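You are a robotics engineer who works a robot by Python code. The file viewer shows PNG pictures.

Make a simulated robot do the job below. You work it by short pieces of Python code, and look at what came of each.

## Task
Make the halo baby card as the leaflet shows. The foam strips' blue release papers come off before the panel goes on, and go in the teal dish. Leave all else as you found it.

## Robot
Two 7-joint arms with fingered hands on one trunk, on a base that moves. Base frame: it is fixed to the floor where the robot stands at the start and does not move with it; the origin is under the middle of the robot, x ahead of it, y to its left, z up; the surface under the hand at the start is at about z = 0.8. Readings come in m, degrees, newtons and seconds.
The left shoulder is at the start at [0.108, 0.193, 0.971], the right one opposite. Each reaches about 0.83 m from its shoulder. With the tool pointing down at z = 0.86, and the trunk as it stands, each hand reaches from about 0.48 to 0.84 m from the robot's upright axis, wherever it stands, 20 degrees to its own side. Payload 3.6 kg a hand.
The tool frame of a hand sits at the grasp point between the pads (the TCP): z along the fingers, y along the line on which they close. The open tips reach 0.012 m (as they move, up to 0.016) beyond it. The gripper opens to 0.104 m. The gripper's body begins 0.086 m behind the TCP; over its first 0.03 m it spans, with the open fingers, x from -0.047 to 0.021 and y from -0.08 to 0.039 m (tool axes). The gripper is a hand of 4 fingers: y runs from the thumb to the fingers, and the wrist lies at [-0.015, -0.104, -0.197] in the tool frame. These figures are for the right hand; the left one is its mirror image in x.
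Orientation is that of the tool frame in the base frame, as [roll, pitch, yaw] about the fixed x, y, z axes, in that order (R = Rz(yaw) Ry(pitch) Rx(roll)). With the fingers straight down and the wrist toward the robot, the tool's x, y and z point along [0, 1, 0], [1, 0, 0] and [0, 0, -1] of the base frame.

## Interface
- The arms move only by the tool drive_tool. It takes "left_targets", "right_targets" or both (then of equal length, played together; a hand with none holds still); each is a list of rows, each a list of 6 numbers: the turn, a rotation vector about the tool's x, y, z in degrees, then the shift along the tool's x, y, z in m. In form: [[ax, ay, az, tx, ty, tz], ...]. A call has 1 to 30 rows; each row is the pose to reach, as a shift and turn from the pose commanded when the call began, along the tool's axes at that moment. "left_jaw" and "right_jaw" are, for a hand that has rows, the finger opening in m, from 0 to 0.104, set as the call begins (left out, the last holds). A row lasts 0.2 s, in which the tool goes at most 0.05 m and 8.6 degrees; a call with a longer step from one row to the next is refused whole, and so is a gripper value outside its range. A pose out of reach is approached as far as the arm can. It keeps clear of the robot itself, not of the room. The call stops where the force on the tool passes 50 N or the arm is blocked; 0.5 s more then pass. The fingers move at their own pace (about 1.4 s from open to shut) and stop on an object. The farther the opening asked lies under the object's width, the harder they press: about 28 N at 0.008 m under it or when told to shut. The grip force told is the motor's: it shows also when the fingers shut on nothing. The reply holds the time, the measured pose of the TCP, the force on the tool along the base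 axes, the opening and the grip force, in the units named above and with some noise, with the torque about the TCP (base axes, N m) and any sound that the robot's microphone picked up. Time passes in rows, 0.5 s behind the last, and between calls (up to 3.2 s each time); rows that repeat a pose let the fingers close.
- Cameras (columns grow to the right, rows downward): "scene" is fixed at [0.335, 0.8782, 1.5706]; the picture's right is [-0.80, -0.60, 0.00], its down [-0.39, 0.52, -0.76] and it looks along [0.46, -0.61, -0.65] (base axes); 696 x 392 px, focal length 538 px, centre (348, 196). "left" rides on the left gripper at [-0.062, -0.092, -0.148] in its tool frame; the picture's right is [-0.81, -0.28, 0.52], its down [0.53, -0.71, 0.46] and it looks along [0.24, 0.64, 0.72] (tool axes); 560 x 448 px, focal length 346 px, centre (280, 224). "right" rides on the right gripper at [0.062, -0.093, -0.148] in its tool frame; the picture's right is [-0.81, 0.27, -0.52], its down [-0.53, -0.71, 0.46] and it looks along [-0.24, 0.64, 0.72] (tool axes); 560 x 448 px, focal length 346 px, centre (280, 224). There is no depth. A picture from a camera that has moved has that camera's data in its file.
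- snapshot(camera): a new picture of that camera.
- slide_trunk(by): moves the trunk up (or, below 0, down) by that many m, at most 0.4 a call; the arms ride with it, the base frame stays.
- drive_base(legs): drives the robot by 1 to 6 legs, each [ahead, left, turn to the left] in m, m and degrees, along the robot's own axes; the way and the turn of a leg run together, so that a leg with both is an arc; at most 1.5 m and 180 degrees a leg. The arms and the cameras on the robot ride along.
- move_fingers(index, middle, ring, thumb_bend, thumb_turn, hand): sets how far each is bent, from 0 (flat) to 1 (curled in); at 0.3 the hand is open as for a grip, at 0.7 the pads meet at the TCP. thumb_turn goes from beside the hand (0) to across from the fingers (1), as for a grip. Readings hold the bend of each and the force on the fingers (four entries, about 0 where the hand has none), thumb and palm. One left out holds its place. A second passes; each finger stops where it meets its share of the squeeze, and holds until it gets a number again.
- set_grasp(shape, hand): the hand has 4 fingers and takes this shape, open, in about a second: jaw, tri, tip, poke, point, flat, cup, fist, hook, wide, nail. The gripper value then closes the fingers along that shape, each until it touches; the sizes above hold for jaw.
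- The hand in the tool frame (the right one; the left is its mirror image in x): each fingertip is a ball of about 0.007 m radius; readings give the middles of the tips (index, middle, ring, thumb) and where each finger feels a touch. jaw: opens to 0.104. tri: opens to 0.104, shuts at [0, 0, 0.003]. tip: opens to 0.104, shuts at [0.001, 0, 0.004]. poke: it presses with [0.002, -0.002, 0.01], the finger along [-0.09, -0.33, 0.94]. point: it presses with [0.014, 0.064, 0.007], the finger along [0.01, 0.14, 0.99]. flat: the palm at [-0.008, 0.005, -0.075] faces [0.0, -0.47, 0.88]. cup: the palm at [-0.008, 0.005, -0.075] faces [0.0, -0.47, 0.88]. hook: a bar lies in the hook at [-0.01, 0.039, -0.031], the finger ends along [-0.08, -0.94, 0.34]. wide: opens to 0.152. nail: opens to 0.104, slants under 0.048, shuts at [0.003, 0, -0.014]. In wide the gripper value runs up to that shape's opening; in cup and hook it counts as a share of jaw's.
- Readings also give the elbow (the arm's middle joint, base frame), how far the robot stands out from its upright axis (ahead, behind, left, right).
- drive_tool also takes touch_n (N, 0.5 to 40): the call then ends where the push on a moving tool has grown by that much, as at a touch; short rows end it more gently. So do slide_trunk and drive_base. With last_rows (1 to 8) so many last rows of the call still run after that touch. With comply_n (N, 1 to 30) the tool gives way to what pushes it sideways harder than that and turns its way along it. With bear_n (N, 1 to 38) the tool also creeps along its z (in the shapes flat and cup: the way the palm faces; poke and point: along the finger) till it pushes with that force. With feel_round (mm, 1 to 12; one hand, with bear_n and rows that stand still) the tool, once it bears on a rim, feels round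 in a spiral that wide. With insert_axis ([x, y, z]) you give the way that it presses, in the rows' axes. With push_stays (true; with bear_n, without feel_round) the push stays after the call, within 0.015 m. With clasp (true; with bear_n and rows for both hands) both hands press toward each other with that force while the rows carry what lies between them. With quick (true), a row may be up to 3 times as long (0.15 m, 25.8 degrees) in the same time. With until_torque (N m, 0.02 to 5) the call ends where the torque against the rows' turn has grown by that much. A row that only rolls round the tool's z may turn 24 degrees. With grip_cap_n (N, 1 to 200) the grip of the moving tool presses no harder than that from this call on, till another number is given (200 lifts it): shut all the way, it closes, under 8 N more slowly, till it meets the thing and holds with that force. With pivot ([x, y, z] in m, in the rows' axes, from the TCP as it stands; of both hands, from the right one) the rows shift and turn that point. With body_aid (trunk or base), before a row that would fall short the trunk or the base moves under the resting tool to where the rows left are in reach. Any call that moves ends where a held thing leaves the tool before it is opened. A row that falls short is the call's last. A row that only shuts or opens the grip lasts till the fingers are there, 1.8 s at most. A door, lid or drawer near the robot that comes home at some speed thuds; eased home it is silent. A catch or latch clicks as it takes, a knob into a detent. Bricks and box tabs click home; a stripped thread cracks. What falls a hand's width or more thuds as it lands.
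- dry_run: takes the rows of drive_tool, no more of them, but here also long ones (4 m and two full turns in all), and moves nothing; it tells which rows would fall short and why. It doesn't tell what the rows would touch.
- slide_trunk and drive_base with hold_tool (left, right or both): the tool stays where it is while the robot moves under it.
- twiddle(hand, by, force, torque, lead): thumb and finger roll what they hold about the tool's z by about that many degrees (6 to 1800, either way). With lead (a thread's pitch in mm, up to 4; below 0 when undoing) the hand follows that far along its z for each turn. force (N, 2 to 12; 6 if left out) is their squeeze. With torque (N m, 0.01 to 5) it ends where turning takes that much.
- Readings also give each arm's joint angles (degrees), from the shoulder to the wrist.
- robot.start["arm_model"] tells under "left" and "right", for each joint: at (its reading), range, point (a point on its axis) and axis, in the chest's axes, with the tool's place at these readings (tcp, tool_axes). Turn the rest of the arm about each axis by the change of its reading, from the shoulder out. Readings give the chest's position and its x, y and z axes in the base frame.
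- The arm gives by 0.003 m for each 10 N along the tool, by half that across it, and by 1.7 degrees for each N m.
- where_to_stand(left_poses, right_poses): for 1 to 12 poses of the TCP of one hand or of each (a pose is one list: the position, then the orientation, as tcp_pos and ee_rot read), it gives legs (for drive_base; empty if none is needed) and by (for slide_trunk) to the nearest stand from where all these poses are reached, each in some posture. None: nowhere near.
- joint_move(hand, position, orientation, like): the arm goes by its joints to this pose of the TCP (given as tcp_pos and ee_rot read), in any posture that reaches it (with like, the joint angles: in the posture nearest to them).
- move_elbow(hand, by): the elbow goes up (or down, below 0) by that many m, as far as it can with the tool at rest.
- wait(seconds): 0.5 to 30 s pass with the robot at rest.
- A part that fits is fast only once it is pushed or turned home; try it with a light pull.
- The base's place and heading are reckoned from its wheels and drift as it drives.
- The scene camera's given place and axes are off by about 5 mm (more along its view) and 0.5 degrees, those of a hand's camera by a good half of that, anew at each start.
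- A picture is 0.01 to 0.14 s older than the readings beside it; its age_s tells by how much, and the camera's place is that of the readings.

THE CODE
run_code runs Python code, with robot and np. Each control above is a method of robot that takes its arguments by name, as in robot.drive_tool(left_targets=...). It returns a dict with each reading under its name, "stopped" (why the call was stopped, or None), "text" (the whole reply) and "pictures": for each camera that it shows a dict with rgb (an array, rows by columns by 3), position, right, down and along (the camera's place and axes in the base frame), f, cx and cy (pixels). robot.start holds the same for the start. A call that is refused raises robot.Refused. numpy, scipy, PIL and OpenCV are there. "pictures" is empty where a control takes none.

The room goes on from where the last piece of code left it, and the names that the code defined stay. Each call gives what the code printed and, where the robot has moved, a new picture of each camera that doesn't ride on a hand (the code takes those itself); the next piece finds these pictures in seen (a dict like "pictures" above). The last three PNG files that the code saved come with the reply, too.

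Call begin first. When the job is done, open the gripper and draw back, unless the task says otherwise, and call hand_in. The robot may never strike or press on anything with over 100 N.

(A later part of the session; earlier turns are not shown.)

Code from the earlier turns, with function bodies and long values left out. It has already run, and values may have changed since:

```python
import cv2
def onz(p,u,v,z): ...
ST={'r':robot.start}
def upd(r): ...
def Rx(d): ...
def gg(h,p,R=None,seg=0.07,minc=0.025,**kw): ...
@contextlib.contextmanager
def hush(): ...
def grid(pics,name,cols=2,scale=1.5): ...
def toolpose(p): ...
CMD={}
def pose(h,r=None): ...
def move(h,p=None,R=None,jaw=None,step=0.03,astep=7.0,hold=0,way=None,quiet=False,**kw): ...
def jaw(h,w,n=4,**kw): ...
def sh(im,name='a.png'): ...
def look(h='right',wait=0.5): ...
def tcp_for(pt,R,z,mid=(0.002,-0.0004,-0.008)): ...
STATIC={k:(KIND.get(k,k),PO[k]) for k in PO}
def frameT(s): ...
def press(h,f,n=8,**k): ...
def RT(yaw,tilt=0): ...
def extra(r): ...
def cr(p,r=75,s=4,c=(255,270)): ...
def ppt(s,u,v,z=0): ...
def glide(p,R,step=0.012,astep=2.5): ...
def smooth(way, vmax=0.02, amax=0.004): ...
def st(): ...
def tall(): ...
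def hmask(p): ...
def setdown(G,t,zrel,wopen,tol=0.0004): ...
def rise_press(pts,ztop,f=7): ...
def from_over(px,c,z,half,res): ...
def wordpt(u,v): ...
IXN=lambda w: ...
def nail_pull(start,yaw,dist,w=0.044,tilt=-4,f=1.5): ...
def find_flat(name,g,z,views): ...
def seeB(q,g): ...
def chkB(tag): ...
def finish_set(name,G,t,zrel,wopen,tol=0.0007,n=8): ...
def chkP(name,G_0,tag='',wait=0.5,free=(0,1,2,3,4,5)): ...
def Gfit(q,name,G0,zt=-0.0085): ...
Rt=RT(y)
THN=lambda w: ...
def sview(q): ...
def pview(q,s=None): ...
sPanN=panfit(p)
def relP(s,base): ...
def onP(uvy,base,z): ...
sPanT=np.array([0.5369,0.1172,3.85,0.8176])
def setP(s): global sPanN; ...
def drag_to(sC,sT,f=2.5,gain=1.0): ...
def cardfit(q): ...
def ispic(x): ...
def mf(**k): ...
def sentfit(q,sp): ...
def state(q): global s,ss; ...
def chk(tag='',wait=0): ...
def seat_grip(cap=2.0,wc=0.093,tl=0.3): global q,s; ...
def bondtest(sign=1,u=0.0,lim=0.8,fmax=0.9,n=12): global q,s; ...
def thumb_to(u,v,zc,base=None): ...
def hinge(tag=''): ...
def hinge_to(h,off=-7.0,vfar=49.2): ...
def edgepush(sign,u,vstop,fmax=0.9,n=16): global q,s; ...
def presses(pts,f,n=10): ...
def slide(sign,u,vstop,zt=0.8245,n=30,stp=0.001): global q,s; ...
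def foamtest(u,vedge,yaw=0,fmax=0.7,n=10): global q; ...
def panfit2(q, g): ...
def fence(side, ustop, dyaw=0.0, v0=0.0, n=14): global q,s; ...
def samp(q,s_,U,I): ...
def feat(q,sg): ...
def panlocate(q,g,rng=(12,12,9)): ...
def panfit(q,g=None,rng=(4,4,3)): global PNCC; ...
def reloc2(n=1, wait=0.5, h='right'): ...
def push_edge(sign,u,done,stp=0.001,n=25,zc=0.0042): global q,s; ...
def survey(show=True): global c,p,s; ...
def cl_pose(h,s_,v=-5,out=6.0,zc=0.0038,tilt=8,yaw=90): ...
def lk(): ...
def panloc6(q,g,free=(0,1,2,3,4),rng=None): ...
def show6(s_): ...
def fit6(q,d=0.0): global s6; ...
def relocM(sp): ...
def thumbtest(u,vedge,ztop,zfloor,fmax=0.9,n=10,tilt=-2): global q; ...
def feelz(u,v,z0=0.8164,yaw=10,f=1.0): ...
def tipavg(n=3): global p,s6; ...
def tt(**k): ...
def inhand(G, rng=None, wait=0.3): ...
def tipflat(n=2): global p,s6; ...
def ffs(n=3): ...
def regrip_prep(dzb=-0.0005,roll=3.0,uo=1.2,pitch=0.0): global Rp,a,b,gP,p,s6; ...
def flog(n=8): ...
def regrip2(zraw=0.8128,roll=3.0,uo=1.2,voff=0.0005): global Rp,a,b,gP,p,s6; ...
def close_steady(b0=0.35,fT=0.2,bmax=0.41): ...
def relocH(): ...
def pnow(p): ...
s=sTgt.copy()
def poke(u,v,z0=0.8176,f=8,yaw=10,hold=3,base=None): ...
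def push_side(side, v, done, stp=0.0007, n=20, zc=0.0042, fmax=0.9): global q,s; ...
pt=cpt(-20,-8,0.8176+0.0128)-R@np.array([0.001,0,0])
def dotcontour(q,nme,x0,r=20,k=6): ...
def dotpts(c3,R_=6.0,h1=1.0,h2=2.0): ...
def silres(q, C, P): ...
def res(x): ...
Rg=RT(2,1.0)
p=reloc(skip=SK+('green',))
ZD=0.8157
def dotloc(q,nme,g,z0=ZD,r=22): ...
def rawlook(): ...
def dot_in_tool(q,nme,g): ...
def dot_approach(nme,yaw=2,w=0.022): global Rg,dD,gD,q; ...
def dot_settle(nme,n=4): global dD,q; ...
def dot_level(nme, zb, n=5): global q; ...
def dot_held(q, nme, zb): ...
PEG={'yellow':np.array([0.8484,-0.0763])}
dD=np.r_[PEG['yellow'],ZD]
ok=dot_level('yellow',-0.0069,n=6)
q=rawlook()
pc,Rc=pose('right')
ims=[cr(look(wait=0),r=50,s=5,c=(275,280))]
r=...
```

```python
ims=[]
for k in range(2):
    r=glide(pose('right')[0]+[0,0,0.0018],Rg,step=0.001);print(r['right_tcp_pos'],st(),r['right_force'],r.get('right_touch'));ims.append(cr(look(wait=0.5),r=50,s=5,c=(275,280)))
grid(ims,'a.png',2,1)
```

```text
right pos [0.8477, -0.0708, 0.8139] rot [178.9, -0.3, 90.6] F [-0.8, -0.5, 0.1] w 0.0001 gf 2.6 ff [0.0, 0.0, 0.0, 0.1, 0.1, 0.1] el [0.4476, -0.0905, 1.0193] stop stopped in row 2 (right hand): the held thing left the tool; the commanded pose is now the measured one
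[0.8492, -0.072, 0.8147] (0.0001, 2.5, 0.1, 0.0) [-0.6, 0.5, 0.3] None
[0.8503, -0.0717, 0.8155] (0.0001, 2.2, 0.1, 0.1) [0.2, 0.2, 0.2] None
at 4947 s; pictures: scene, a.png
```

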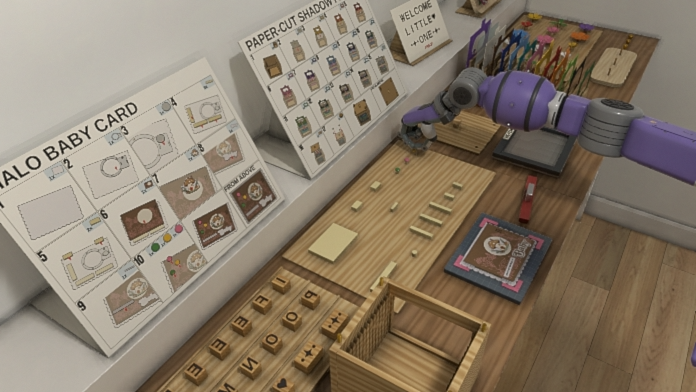

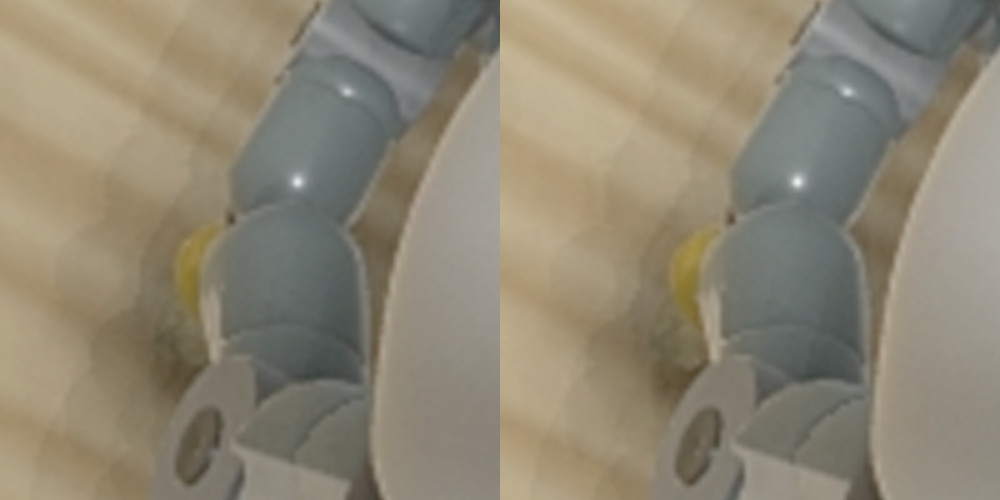

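```python
def dot_pull(nme,zb=-0.0097,cap=13):
    global q
    ok=dot_level(nme,zb,n=7);print(ok,ST['r']['right_tcp_pos']);ims=[cr(q,r=50,s=5,c=(275,280))]
    if ok:
        for w,cp in ((0.011,3),(0.004,3),(0.0,cap)):
            r=jaw('right',w,n=5,grip_cap_n=cp);print(w,st(),r['right_mean force'],r.get('right_touch'),extra(r)[1:])
        ims.append(cr(look(wait=0),r=50,s=5,c=(275,280)))
        r=glide(pose('right')[0]+[0,0,0.004],Rg,step=0.002);print(r['right_tcp_pos'][2],r['right_force'],st(),r.get('right_touch'),extra(r)[1:])
        r=jaw('right',0.0,n=3,grip_cap_n=3);print(st(),r['right_mean force'],r.get('right_touch'))
        ims.append(cr(look(wait=0),r=50,s=5,c=(275,280)))
    grid(ims,'a.png',3,1)
pc,Rc=pose('right');move('right',pc+[0,0,0.004],Rg,step=0.002,quiet=True);jaw('right',0.018,n=7,grip_cap_n=200)
move('right',np.r_[pc[:2],0.809],Rg,step=0.002,quiet=True)
MIDD=np.array([0.0033,0.0001,-0.0097]);dD=np.array([0.8505,-0.0753,ZD])
dot_pull('yellow')
```

```text
yellow [ 0.8509 -0.0746  0.8157] e 0.27 bottom centre in tool [ 2.2 -0.4 -7.3]
yellow [ 0.8497 -0.0752  0.8157] e 0.46 bottom centre in tool [  3.5  -0.4 -10.5]
yellow [ 0.8503 -0.0752  0.8157] e 0.45 bottom centre in tool [ 2.4 -0.4 -8.2]
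yellow [ 0.8488 -0.0748  0.8157] e 0.50 bottom centre in tool [  3.5  -0.2 -10.2]
yellow [ 0.8487 -0.0748  0.8157] e 0.50 bottom centre in tool [  3.6  -0.3 -10.2]
yellow [ 0.8488 -0.0748  0.8157] e 0.55 bottom centre in tool [  3.6  -0.2 -10.2]
yellow [ 0.8494 -0.0745  0.8157] e 0.36 bottom centre in tool [ 3.  -0.  -9.9]
True [0.847, -0.0706, 0.8059]
0.011 (0.0122, 0.0, 0.0, 0.0) [-0.06, 0.02, 0.21] None []
0.004 (0.0088, 2.3, 3.3, 0.8) [1.25, -0.06, 0.74] [[0.0021, 0.0063, -0.01], None, None, [0.003, -0.0056, -0.0096]] []
0.0 (0.0088, 5.2, 4.7, 3.5) [2.01, -0.37, 2.11] [[0.0032, 0.0053, -0.0109], None, None, [0.0024, -0.0054, -0.0098]] []
0.8098 [0.4, 0.0, 0.6] (0.0078, 8.0, 4.8, 4.0) [[0.0028, 0.0052, -0.0109], None, None, [0.0026, -0.0064, -0.0079]] []
(0.0069, 3.9, 4.4, 3.1) [-0.13, -0.02, -0.25] [[0.0033, 0.0049, -0.0097], None, None, [0.0027, -0.0065, -0.0079]]
at 4964 s; pictures: scene, a.png
```

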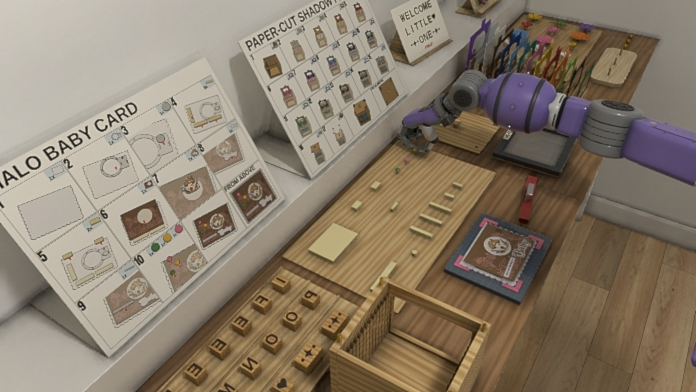

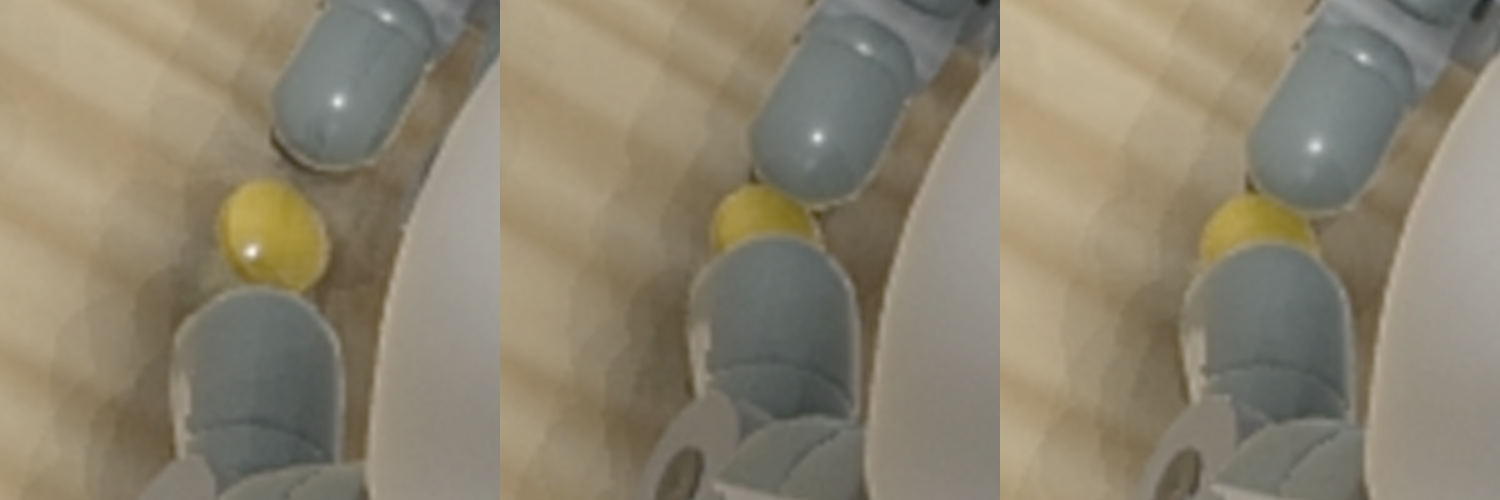

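```python
ims=[]
for k in range(2):
    r=glide(pose('right')[0]+[0,0,0.0018],Rg,step=0.001);print(r['right_tcp_pos'],st(),r['right_force'],r.get('right_touch'));ims.append(cr(look(wait=0.5),r=50,s=5,c=(275,280)))
grid(ims,'a.png',2,1)
```

```text
[0.8474, -0.0723, 0.8124] (0.0067, 2.8, 3.2, 2.5) [-0.3, 0.6, -0.6] [[0.0028, 0.0047, -0.0088], None, None, [0.0034, -0.0059, -0.0076]]
[0.848, -0.071, 0.8133] (0.0067, 2.8, 3.3, 2.5) [-0.5, -0.3, 0.1] [[0.0035, 0.0056, -0.0089], None, None, [0.0036, -0.0061, -0.0083]]
at 4967 s; pictures: scene, a.png
```

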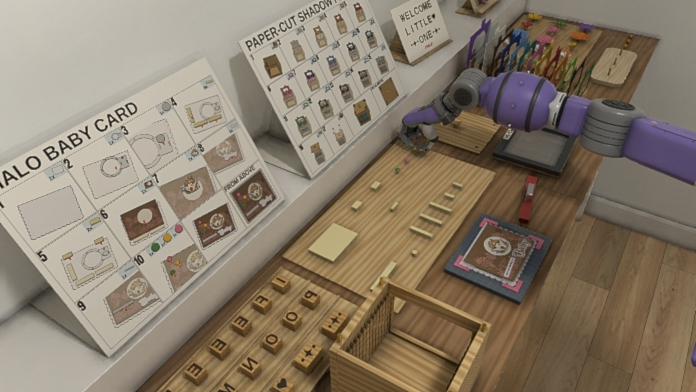

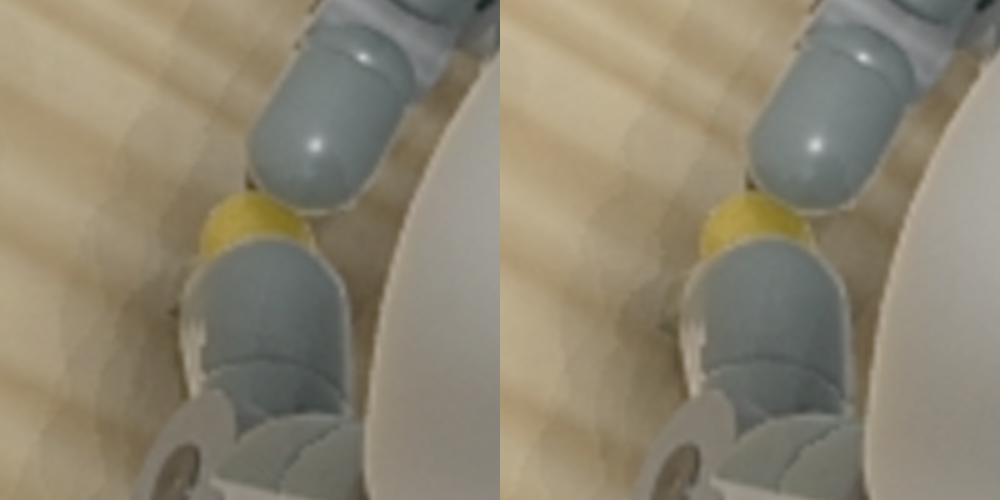

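```python
STATIC.pop('yellow',None)
DOTS={'pink':(-45,34.3),'yellow':(-30.7,16.2),'green':(-49.3,0)}
def dot_carry(nme,GD_):
    global pt,Rt,s,q
    pc,Rc=pose('right');glide(np.r_[pc[:2],0.835],Rc,step=0.004);print(st())
    Rt=RT(10,1.0);P=ppt(sPanN,*DOTS[nme]);pt=tcp_for(P,Rt,0.8126,GD_)
    smooth([(np.array([0.78,0.5*(pc[1]+0.03),0.838]),RT(4,1.0)),(np.r_[pt[:2]+[0.02,-0.01],0.836],Rt),(pt+[0,0,0.012],Rt)],vmax=0.02);print(st(),ST['r'].get('right_touch'))
    for k in range(2): q=reloc2()
    s=panfit(q,s);setP(s);print(relP(s,sPanT).round(2),PNCC)
GDy=np.array([0.0033,-0.0004,-0.007])
dot_carry('yellow',GDy)
d,t=dot_held(q,'yellow',-0.007)
sh(q['rgb'],'a.png');sh(cr(q,r=50,s=7,c=(275,280)),'b.png')
```

```text
(0.0067, 2.5, 3.3, 2.5)
(0.0067, 2.8, 4.0, 2.3) [[0.0033, 0.0052, -0.0094], None, None, [0.0023, -0.0056, -0.008]]
[-0.31  0.7   0.25] 0.9764648079872131
held [ 3.4  0.4 -7. ] e 0.92 at [0.5501 0.1469 0.8316]
at 4976 s; pictures: scene, a.png, b.png
```

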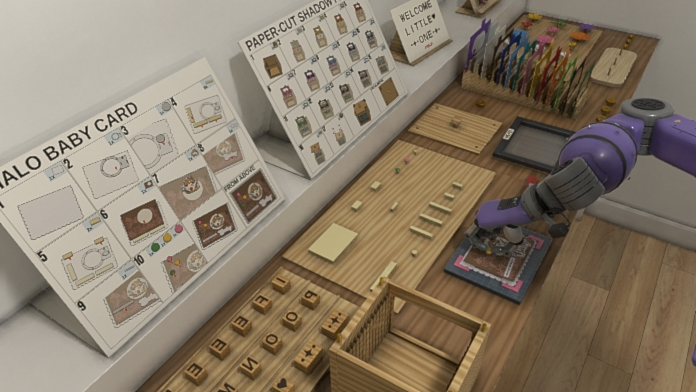

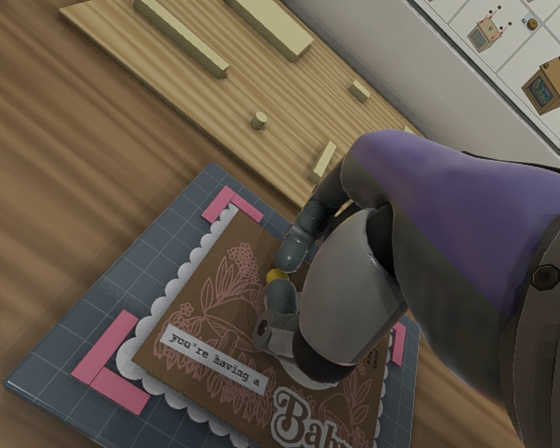

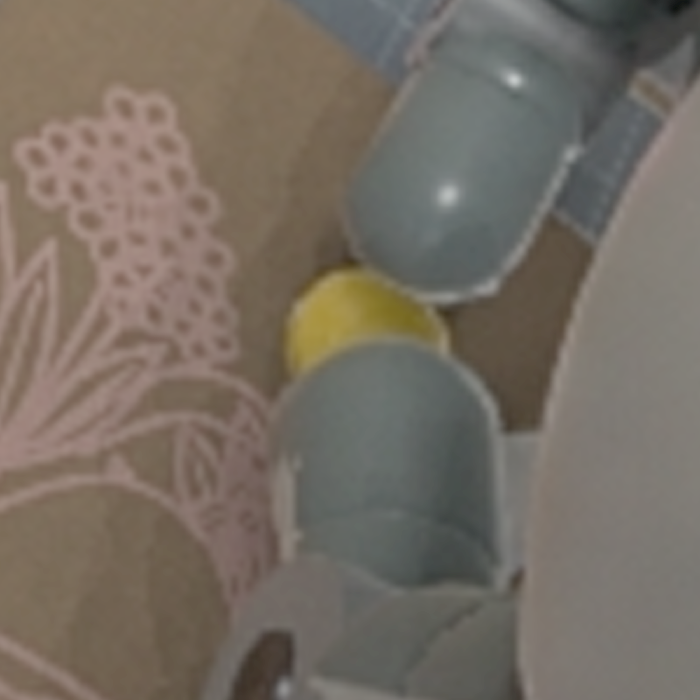

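```python
def dot_set(nme,GD_,zrel=0.8128):
    global q,s,pt
    def err():
        global q,s
        q=reloc2();s=panfit(q,s);setP(s);a_,A=toolpose(q);d=a_+A@GD_;P=ppt(s,*DOTS[nme]);e=np.r_[(d-P)[:2],0]
        print('off mm',(e[:2]*1000).round(2),'tcp z %.4f'%a_[2],'panel',relP(s,sPanT).round(1),st(),ST['r']['right_mean force']);return e,a_[2]
    pc,Rc=pose('right');move('right',np.r_[pt[:2],0.817],Rt,step=0.003,quiet=True);e,z=err()
    for zt in (0.8150,0.8138,zrel,zrel,zrel,zrel,zrel):
        pc,Rc=pose('right');move('right',np.r_[(pc-0.65*e)[:2],zt],Rt,step=0.001,quiet=True);e,z=err()
        if ST['r']['right_mean force'][2]>0.9: print('contact');break
        if zt==zrel and np.abs(e).max()<0.0007 and z<zrel+0.0007: break
    ims=[cr(q,r=50,s=5,c=(275,280))]
    if np.abs(e).max()<0.0012:
        r=jaw('right',0.012,n=6,grip_cap_n=200);print('opened',st(),extra(r)[1:]);ims.append(cr(look(wait=0.5),r=50,s=5,c=(275,280)))
        r=jaw('right',0.016,n=4);ims.append(cr(look(wait=0),r=50,s=5,c=(275,280)))
    grid(ims,'a.png',3,1)
dot_set('yellow',np.array([0.0033,0.0,-0.007]))
```

```text
off mm [-0.21  0.06] tcp z 0.8176 panel [-0.4  0.7  0.3] (0.0066, 3.1, 3.6, 2.3) [-0.18, 0.15, 0.15]
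off mm [0.66 0.54] tcp z 0.8154 panel [-0.3  0.6  0.2] (0.0068, 2.9, 3.9, 2.3) [0.32, 0.05, 0.18]
off mm [ 0.46 -0.83] tcp z 0.8130 panel [-0.3  0.7  0.3] (0.0068, 3.1, 3.9, 2.2) [0.2, -0.22, -0.05]
off mm [-0.21  0.03] tcp z 0.8130 panel [-0.3  0.7  0.3] (0.0068, 3.3, 4.0, 2.2) [-0.14, -0.19, -0.43]
opened (0.012, 0.1, 0.1, 0.0) []
at 4984 s; pictures: scene, a.png
```

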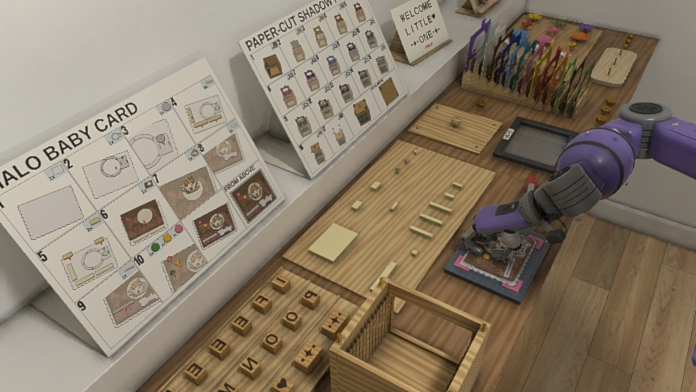

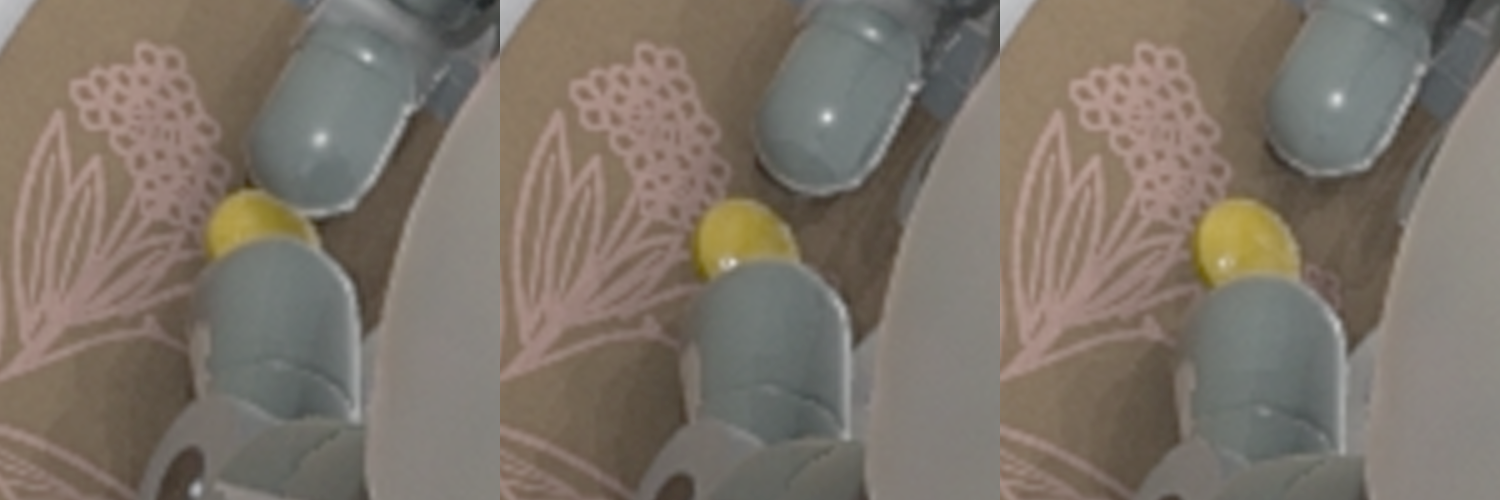

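```python
def dot_meas(nme,q):
    P=ppt(s,*DOTS[nme]);d,e=dotloc(q,nme,P,z0=0.8178,r=17);T=np.linalg.inv(frameT(s))@np.r_[d,1];print(nme,'on panel',(T[:2]*1000).round(1),'target',DOTS[nme],'e %.2f'%e);return d
def dot_press(nme,f=6):
    global q,s
    pc,Rc=pose('right');move('right',pc+[0,0,0.003],Rt,step=0.001,quiet=True);move('right',pc+[0,0,0.010],Rt,step=0.004,quiet=True)
    move('right',pc+[0.003,-0.016,0.018],Rt,step=0.008,quiet=True)
    q=reloc2();s=panfit(q,s);setP(s);d=dot_meas(nme,q)
    jaw('right',0.0,n=7,grip_cap_n=4);g=tcp_for(d,Rt,0.8160,(0.0033,0,-0.007))
    move('right',g+[0,0,0.005],Rt,step=0.006,quiet=True);reloc2();move('right',g,Rt,step=0.002,quiet=True)
    for k in range(3):
        q=reloc2();pc,Rc=pose('right');e=np.r_[(pc-g)[:2],0]
        if np.abs(e).max()<0.0008: break
        move('right',np.r_[(pc-0.7*e)[:2],g[2]],Rt,quiet=True)
    with hush(): r=press('right',f,10)
    print('pressed',r['right_tcp_pos'],r['right_mean force'],r['right_finger forces'],r.get('right_touch'),extra(r)[1:])
    pc,Rc=pose('right');move('right',np.r_[pc[:2],0.819],Rt,step=0.001,quiet=True);move('right',np.r_[pc[:2],0.84],Rt,step=0.008,quiet=True)
    jaw('right',0.018,n=4,grip_cap_n=200)
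    survey();dot_meas(nme,p)
dot_press('yellow')
```

```text
yellow on panel [-30.6  16.1] target (-30.7, 16.2) e 0.31
pressed [0.5519, 0.1501, 0.8139] [-0.56, -0.56, 5.2] [0.1, 0.0, 0.1, 0.0, 0.1, 0.0] None []
panel [-0.34  0.79  0.16] ncc 0.92 card [0.07 1.2  0.43] panel/card [-0.42 -0.41 -0.27]
yellow on panel [-30.4  15.9] target (-30.7, 16.2) e 0.39
at 5001 s; pictures: scene, a.png
```

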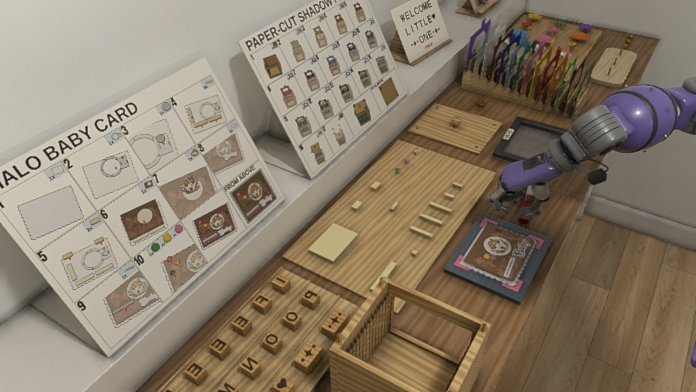

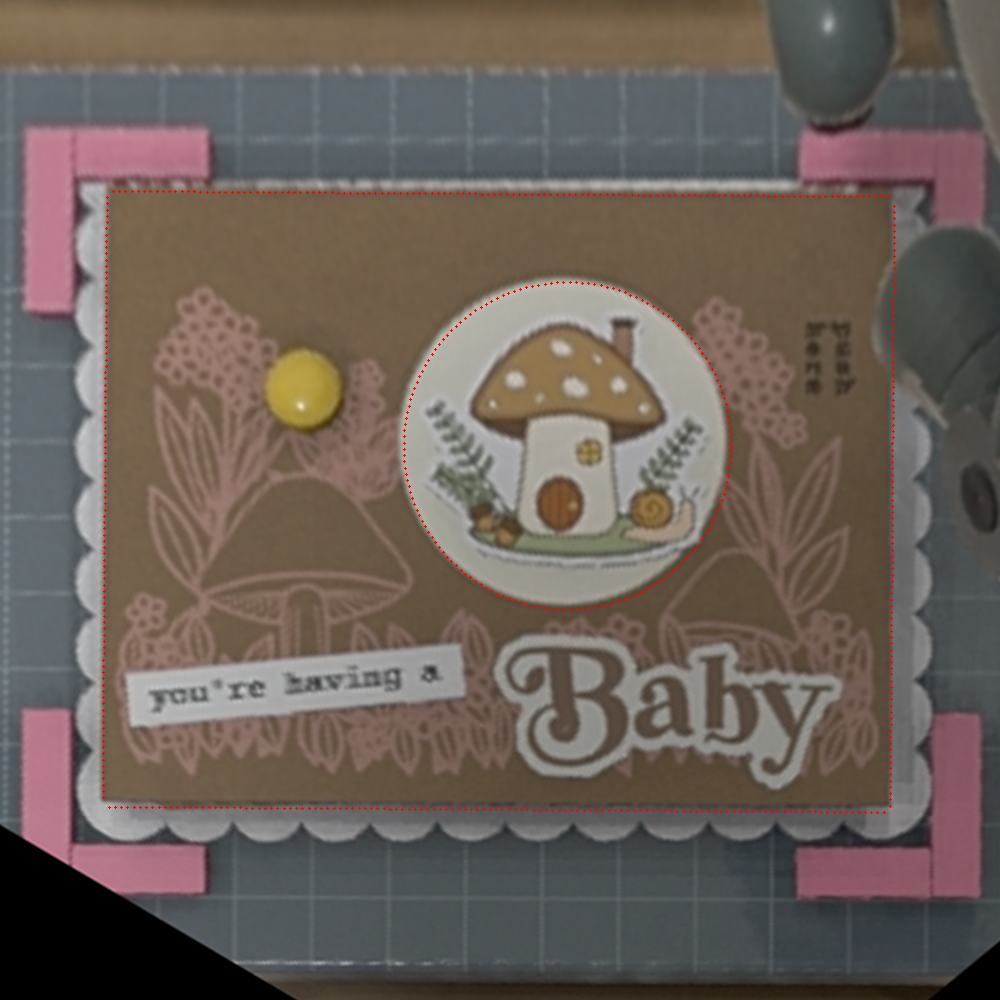

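```python
with hush(): assert gg('right',[0.70,0.02,0.87],RT(5,1),seg=0.1)
MIDD=np.array([0.0033,0.0001,-0.0097])
dot_approach('green',yaw=2,w=0.019)
dot_pull('green')
```

```text
green [0.8422 0.0132 0.8157] e 0.33 bottom centre in tool [21.8  4.3 24.7]
green [0.8425 0.0144 0.8157] e 0.33 bottom centre in tool [ 2.2 -0.6 -8.2]
w 0.0197 gf 0.0 ff [0.0, 0.0, 0.1, 0.1, 0.0, 0.0] F [0.8, 1.1, -0.5] 
 touch None 
 tips [[0.003, 0.0174, -0.014], [-0.0088, -0.0028, -0.0479], [-0.0251, -0.0069, -0.0559], [0.0025, -0.0167, -0.015]] None
green [0.8425 0.0144 0.8157] e 0.44 bottom centre in tool [ 2.2 -0.6 -8.1]
green [0.8434 0.0134 0.8157] e 0.18 bottom centre in tool [ 2.6  1.1 -9.3]
green [0.8418 0.0141 0.8157] e 0.48 bottom centre in tool [  2.9  -1.  -11.2]
green [0.8405 0.0139 0.8157] e 0.43 bottom centre in tool [  3.7  -0.1 -10.1]
True [0.8393, 0.0166, 0.8062]
0.011 (0.0117, 0.0, 0.0, 0.2) [-0.06, -0.18, 0.09] None []
0.004 (0.0091, 3.6, 1.6, 2.2) [-0.3, -0.37, 0.41] [[0.0046, 0.0059, -0.0104], None, None, [0.0034, -0.0057, -0.012]] []
0.0 (0.0086, 5.1, 3.1, 3.3) [-0.13, -0.96, 1.24] [[0.0041, 0.006, -0.0117], None, None, [0.0039, -0.0058, -0.0111]] []
0.8099 [-0.9, -0.2, -0.7] (0.0078, 4.7, 3.2, 3.8) [[0.0032, 0.0047, -0.0102], None, None, [0.0041, -0.0055, -0.0102]] []
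(0.0076, 3.3, 3.8, 3.7) [-0.01, -0.23, 0.19] [[0.0026, 0.0058, -0.0098], None, None, [0.0043, -0.006, -0.0102]]
at 5023 s; pictures: scene, a.png
```

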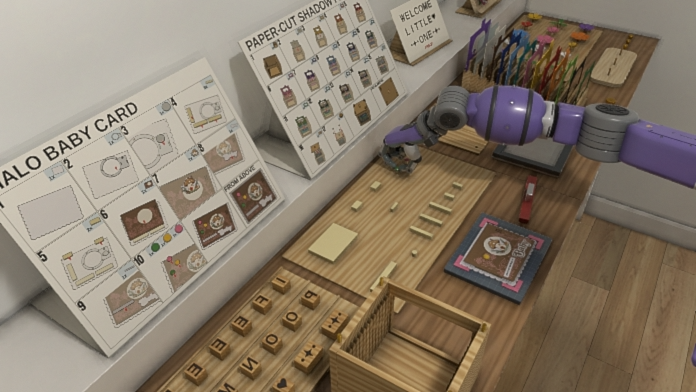

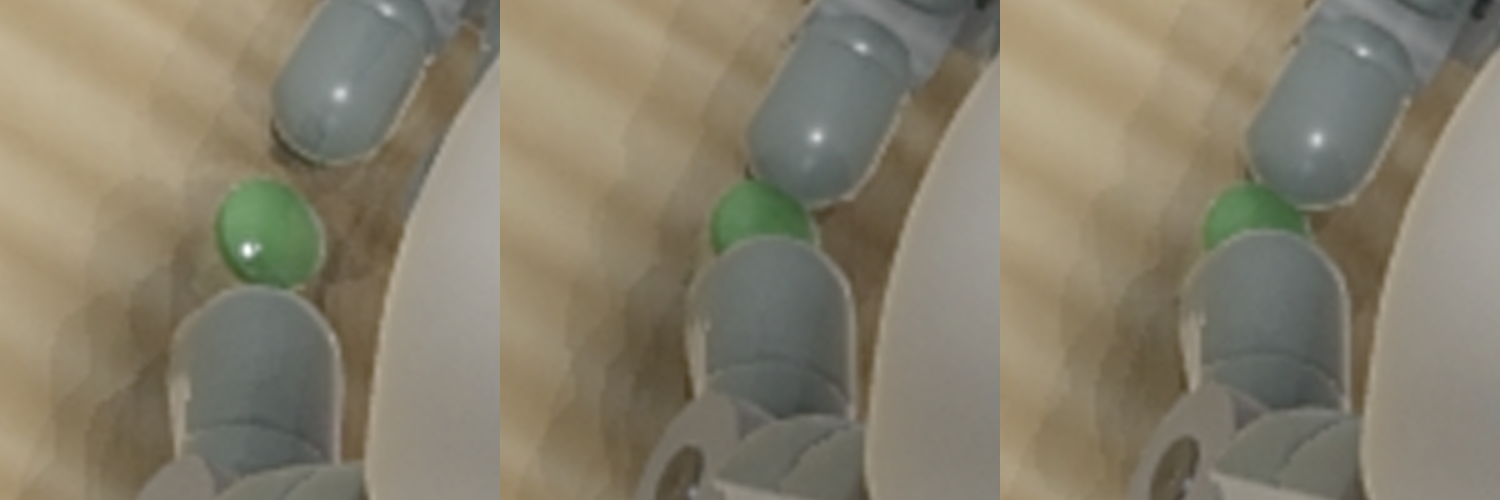

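```python
for k in range(2):
    r=glide(pose('right')[0]+[0,0,0.0018],Rg,step=0.001);print(r['right_tcp_pos'],st(),r['right_force'],r.get('right_touch'))
ims=[cr(look(wait=0.5),r=50,s=7,c=(275,280))]
if ST['r']['right_grip_width']>0.005:
    STATIC.pop('green',None)
    dot_carry('green',np.array([0.0035,0.0,-0.008]));d,t=dot_held(q,'green',-0.008);ims.append(cr(q,r=50,s=7,c=(275,280)))
grid(ims,'a.png',2,1)
```

```text
[0.8399, 0.0166, 0.8124] (0.0076, 3.1, 3.4, 2.9) [0.2, -0.2, -0.7] [[0.0035, 0.0062, -0.0098], None, None, [0.005, -0.0058, -0.0102]]
right pos [0.8399, 0.0165, 0.8128] rot [179.0, -0.1, 92.6] F [0.6, 0.4, 0.0] w 0.0 gf 3.3 ff [0.1, 0.0, 0.0, 0.0, 0.0, 0.0] el [0.4545, -0.0787, 1.0164] stop stopped in row 2 (right hand): the held thing left the tool; the commanded pose is now the measured one
[0.838, 0.0179, 0.8126] (0.0, 3.4, 0.0, 0.0) [-0.1, 0.8, 0.0] None
at 5026 s; pictures: scene, a.png
```

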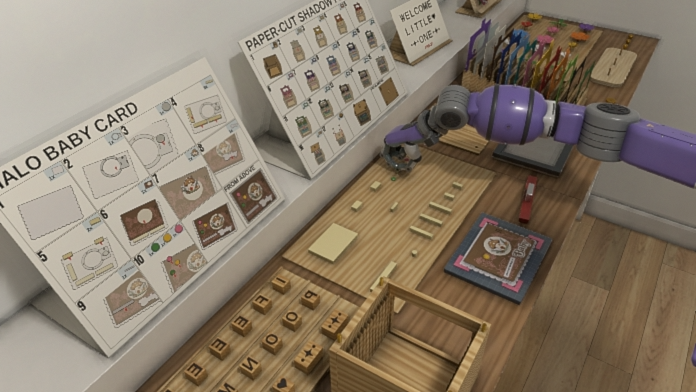

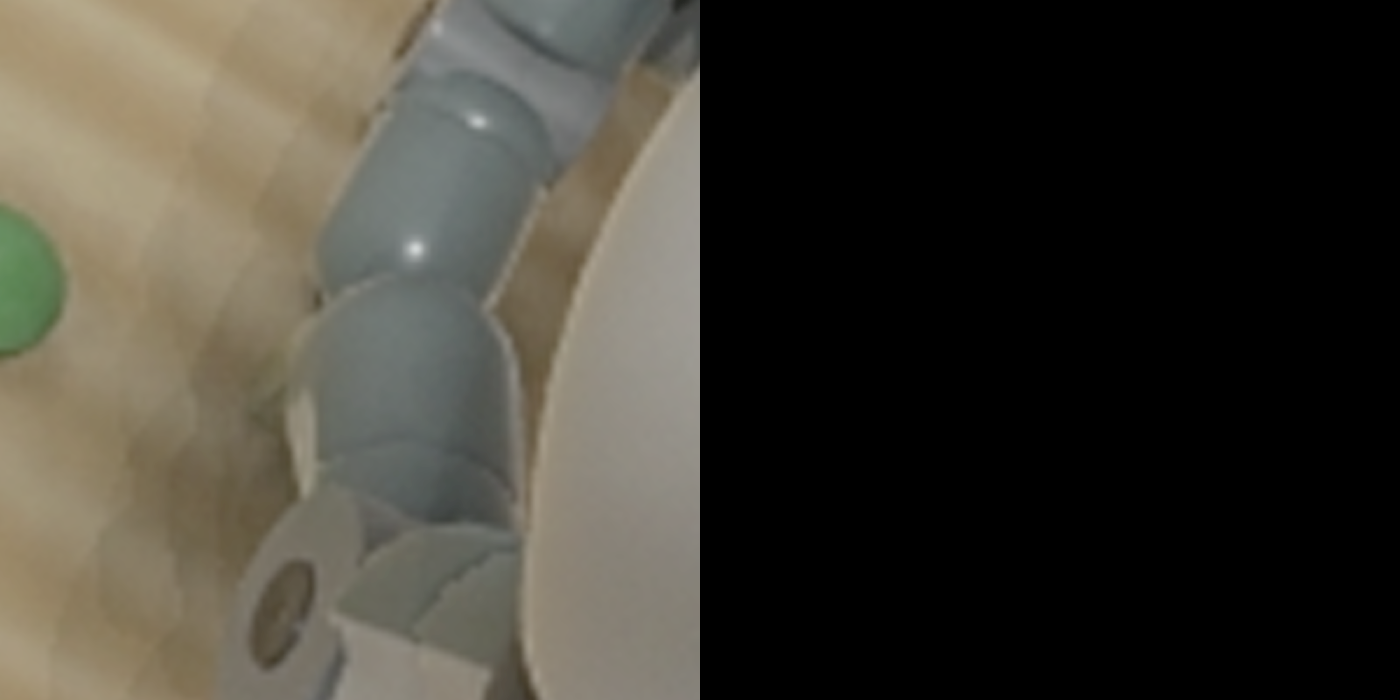

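```python
STATIC.pop('green',None)
pc,Rc=pose('right');move('right',pc+[0,0,0.02],Rg,step=0.005,quiet=True);jaw('right',0.022,n=6,grip_cap_n=200)
q=rawlook();GV=[q]
def findcol(q,nme):
    im=np.maximum(q['rgb'].astype(np.float32),1);ch=im/im.sum(2,keepdims=True);f=cv2.GaussianBlur({'green':ch[...,1]-ch[...,0],'pink':ch[...,0]+0.6*ch[...,2]-1.6*ch[...,1]}[nme],(0,0),4);f[hmask(q)>0]=-1;f[:120]=-1
    y,x=np.unravel_index(f.argmax(),f.shape);return np.array([x,y])
x=findcol(q,'green');g=onz(q,x[0],x[1],0.807);print(x,g)
with hush(): assert gg('right',[g[0]-0.01,g[1]-0.045,0.835],RT(-10,1),seg=0.1)
q=rawlook();GV.append(q)
grid([cv2.resize(q_['rgb'][x_[1]-25:x_[1]+25,x_[0]-25:x_[0]+25],None,fx=10,fy=10,interpolation=cv2.INTER_CUBIC) for q_ in GV for x_ in [findcol(q_,'green')]],'a.png',2,1);grid(GV,'b.png',2,1.4)
```

```text
[207 283] [0.8367 0.0384 0.807 ]
at 5031 s; pictures: scene, a.png, b.png
```

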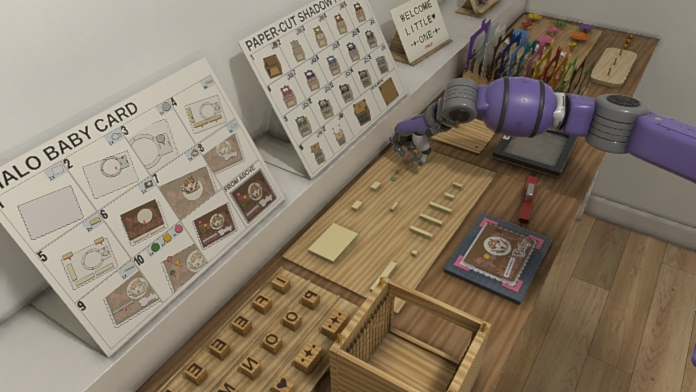

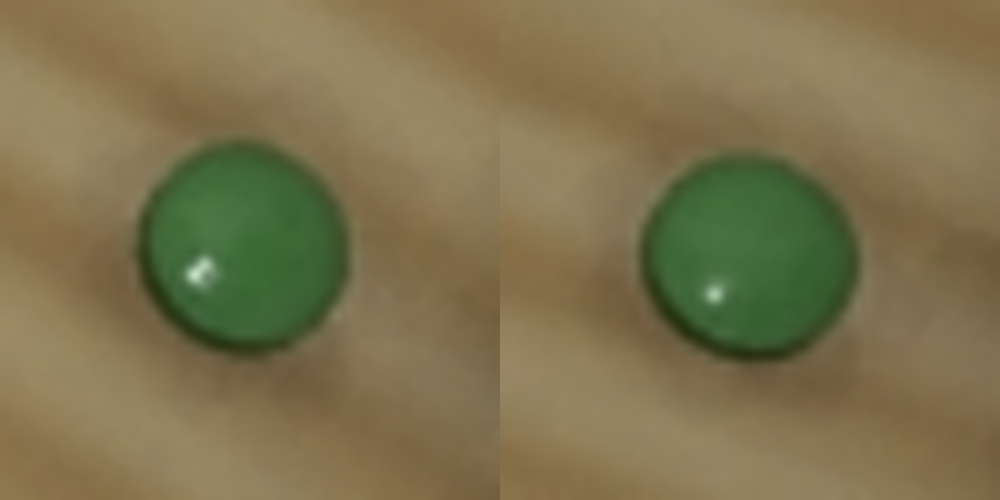

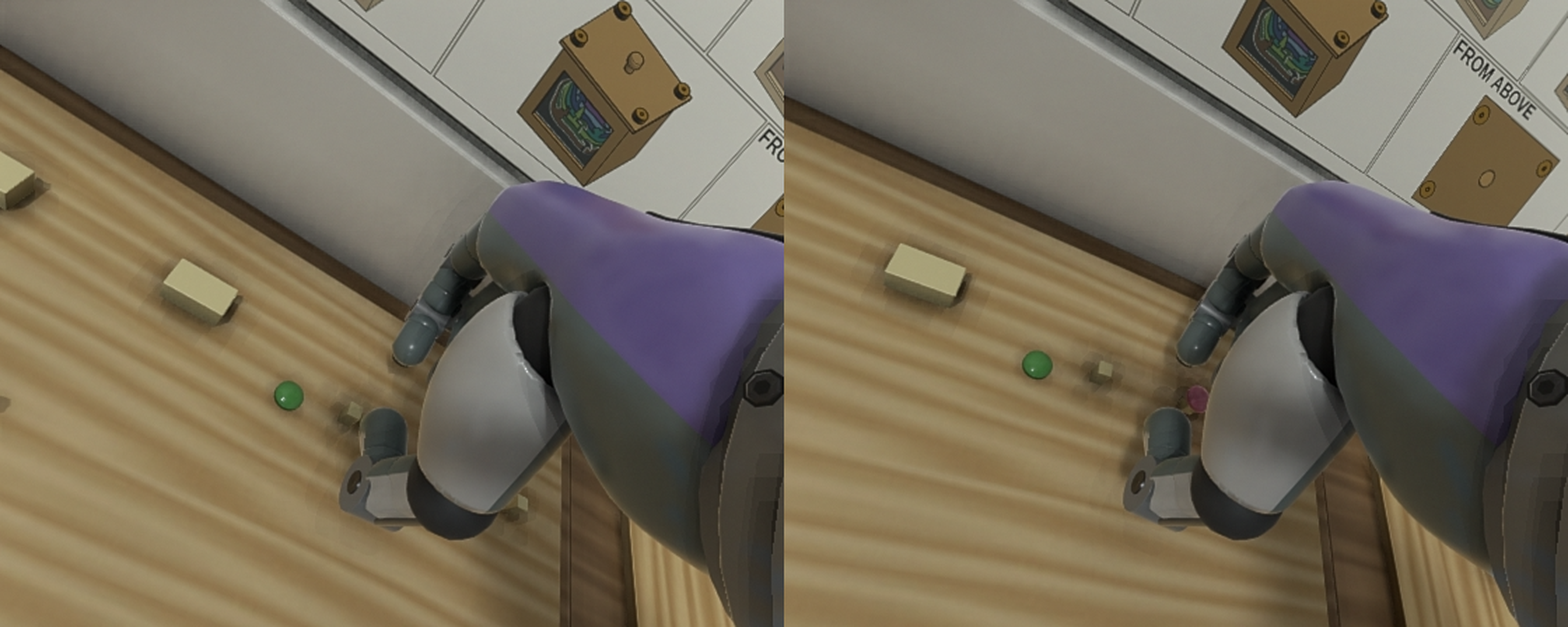

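```python
ZDB=0.8056
d,e=dotloc(GV[1],'green',g,z0=ZDB);d0,e0=dotloc(GV[0],'green',g,z0=ZDB);print(d,d0,e,e0);dG=(d+d0)/2
Rg=RT(2,1.5);MG=np.array([0.0030,-0.0002,-0.006])
with hush(): assert gg('right',tcp_for(dG,Rg,0.825,MG),Rg,seg=0.1)
move('right',tcp_for(dG,Rg,0.806,MG),Rg,step=0.005,quiet=True);q=rawlook()
move('right',tcp_for(dG,Rg,0.8015,MG),Rg,step=0.002,quiet=True)
for k in range(4):
    q=rawlook();d,e=dotloc(q,'green',dG,z0=ZDB,r=18);a_,A=toolpose(q);t=A.T@(d-a_);print((t*1000).round(1),'e %.2f'%e,st())
    if np.abs(t[:2]-MG[:2]).max()<0.0007: break
    pc,Rc=pose('right');move('right',np.r_[(pc+0.65*Rc@np.r_[t[:2]-MG[:2],0])[:2],0.8012],Rg,quiet=True)
with hush(): r=press('right',3,6)
tall();q=look(wait=0);d,e=dotloc(q,'green',dG,z0=ZDB,r=18);a_,A=toolpose(q);print((A.T@(d-a_)*1000).round(1))
sh(cr(q,r=50,s=7,c=(275,280)),'a.png')
```

```text
[0.8376 0.0378 0.8056] [0.8372 0.0384 0.8056] 0.4046231362747932 0.43694944106322
[ 5.1 -2.7 -5.4] e 0.38 (0.022, 0.1, 0.1, 0.0)
[ 3.8 -0.9 -4. ] e 0.54 (0.022, 0.0, 0.0, 0.0)
[ 3.1  1.3 -3.3] e 0.45 (0.022, 0.1, 0.0, 0.0)
[ 2.8 -0.8 -4.8] e 0.49 (0.022, 0.1, 0.0, 0.0)
w 0.0223 gf 0.0 ff [0.6, 0.0, 0.0, 0.0, 2.8, 0.1] F [-0.2, 0.4, 2.8] 
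 touch [[0.0051, 0.0137, -0.0075], None, None, [0.0005, -0.0196, -0.0069]] 
 tips [[0.0022, 0.0177, -0.0141], [-0.0093, -0.0042, -0.0475], [-0.0256, -0.0075, -0.0552], [0.0019, -0.0187, -0.0152]] None
[ 2.9 -1.  -6.8]
at 5040 s; pictures: scene, a.png
```

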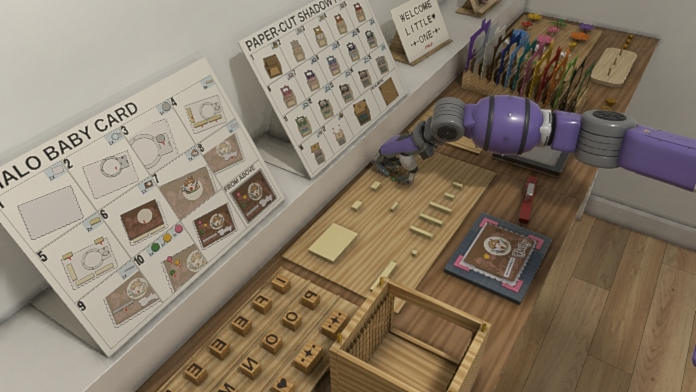

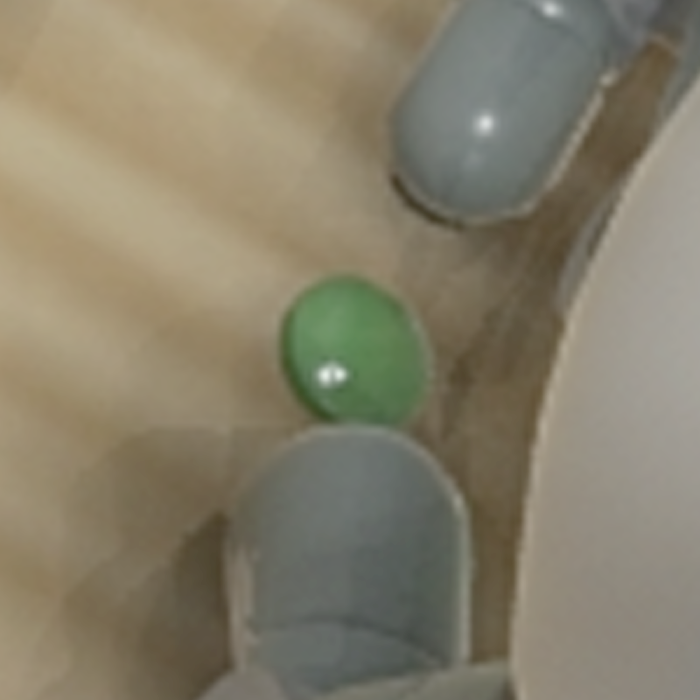

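```python
r=upd(robot.drive_tool(right_targets=[[0]*6]*10,right_jaw=0.0,grip_cap_n=4,bear_n=2.5));CMD.pop('right',None);tall()
ims=[cr(look(wait=0),r=50,s=5,c=(275,280))]
Rc=pose('right')[1]
for k in range(3):
    r=glide(pose('right')[0]+[0,0,0.002],Rc,step=0.001);print(r['right_tcp_pos'],st(),r['right_force'],r.get('right_touch'));ims.append(cr(look(wait=0),r=50,s=5,c=(275,280)))
    if r['right_grip_width']<0.004: break
grid(ims,'a.png',2,1)
```

```text
w 0.0059 gf 4.2 ff [5.5, 0.0, 0.1, 0.0, 4.4, 0.1] F [-0.2, 0.0, 3.0] 
 touch [[0.0038, 0.0047, -0.0073], None, None, [0.0034, -0.0097, -0.0083]] 
 tips [[0.0025, 0.0089, -0.0126], [-0.0078, -0.0042, -0.0539], [-0.025, -0.0057, -0.062], [0.0033, -0.0142, -0.0153]] None
[0.8346, 0.0422, 0.7995] (0.0048, 4.2, 4.1, 2.7) [0.2, -0.1, -1.0] [[0.0039, 0.0045, -0.0073], None, None, [0.0028, -0.0077, -0.0075]]
[0.8347, 0.0423, 0.8024] (0.0049, 3.8, 3.5, 3.5) [-0.2, 0.1, 0.0] [[0.0039, 0.0027, -0.0071], None, None, [0.0041, -0.0086, -0.0069]]
[0.8334, 0.0421, 0.8038] (0.0049, 4.1, 3.5, 3.5) [0.6, -0.2, -0.8] [[0.0041, 0.0039, -0.0071], None, None, [0.0046, -0.008, -0.0078]]
at 5044 s; pictures: scene, a.png
```

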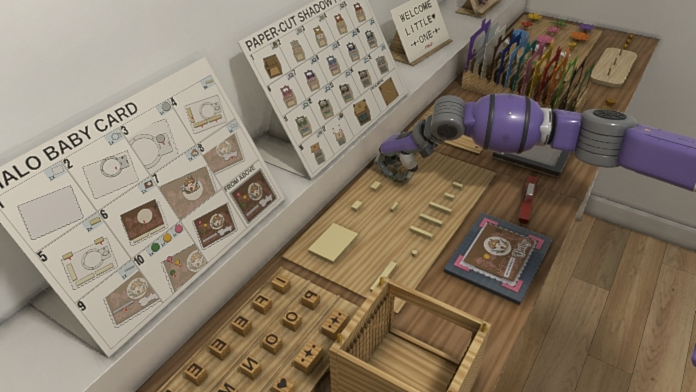

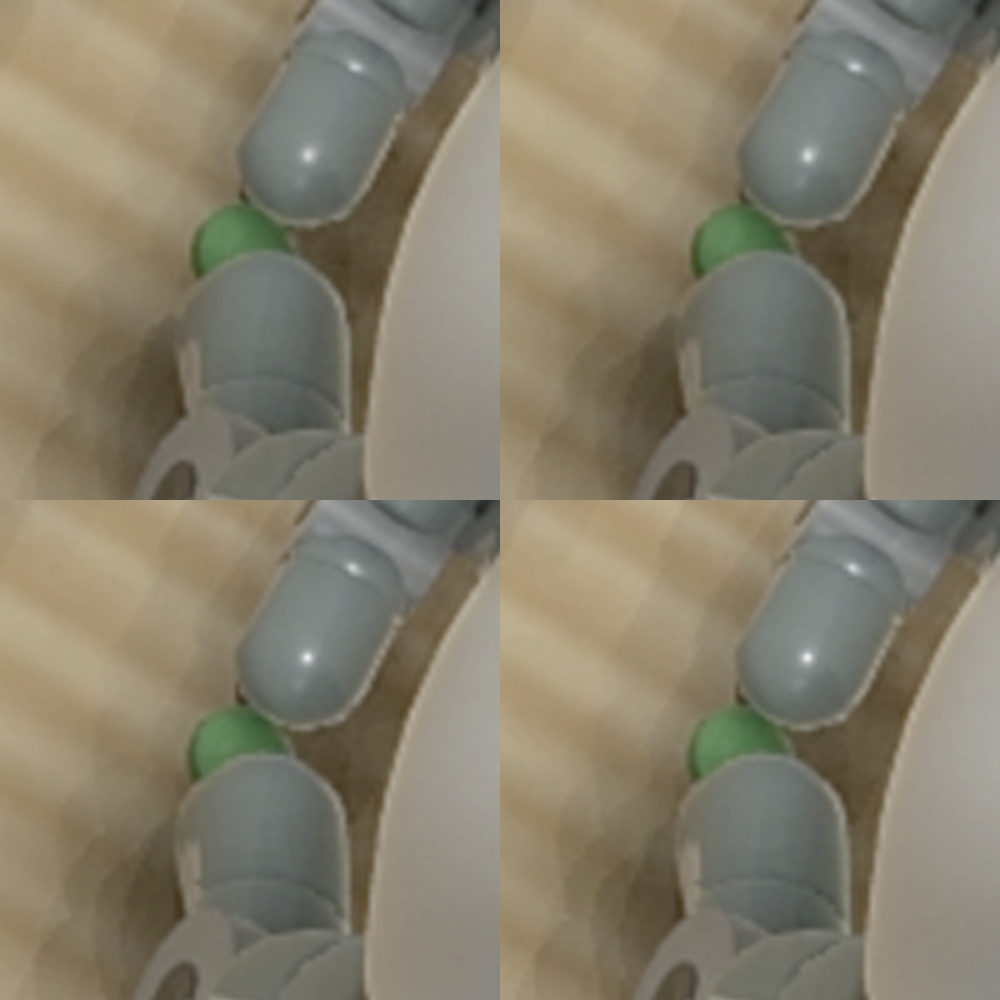

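```python
r=jaw('right',0.0,n=3,grip_cap_n=2.5)
TT=[];ims=[]
for k in range(4):
    q=look(wait=1.5);r=ST['r'];print(st(),r.get('right_touch'));
    if k in (0,3): ims.append(cr(q,r=50,s=5,c=(275,280)))
    if r.get('right_touch'): TT.append((np.array(r['right_touch'][0])+r['right_touch'][3])/2)
print(np.mean(TT,0));dot_held(q,'green',-0.0062);grid(ims,'a.png',2,1)
```

```text
(0.0042, 2.4, 2.7, 2.7) [[0.0041, 0.0031, -0.0071], None, None, [0.0032, -0.0079, -0.0065]]
(0.0042, 2.1, 2.7, 2.7) [[0.0033, 0.0028, -0.0069], None, None, [0.0034, -0.007, -0.007]]
(0.0042, 2.5, 2.7, 2.8) [[0.0035, 0.0035, -0.0072], None, None, [0.0027, -0.0083, -0.0068]]
(0.0042, 2.3, 2.7, 2.7) [[0.0041, 0.0027, -0.0061], None, None, [0.0032, -0.0079, -0.007]]
[ 0.0034 -0.0024 -0.0068]
held [ 3.2 -2.3 -6.3] e 0.91 at [0.8358 0.0377 0.8091]
at 5051 s; pictures: scene, a.png
```

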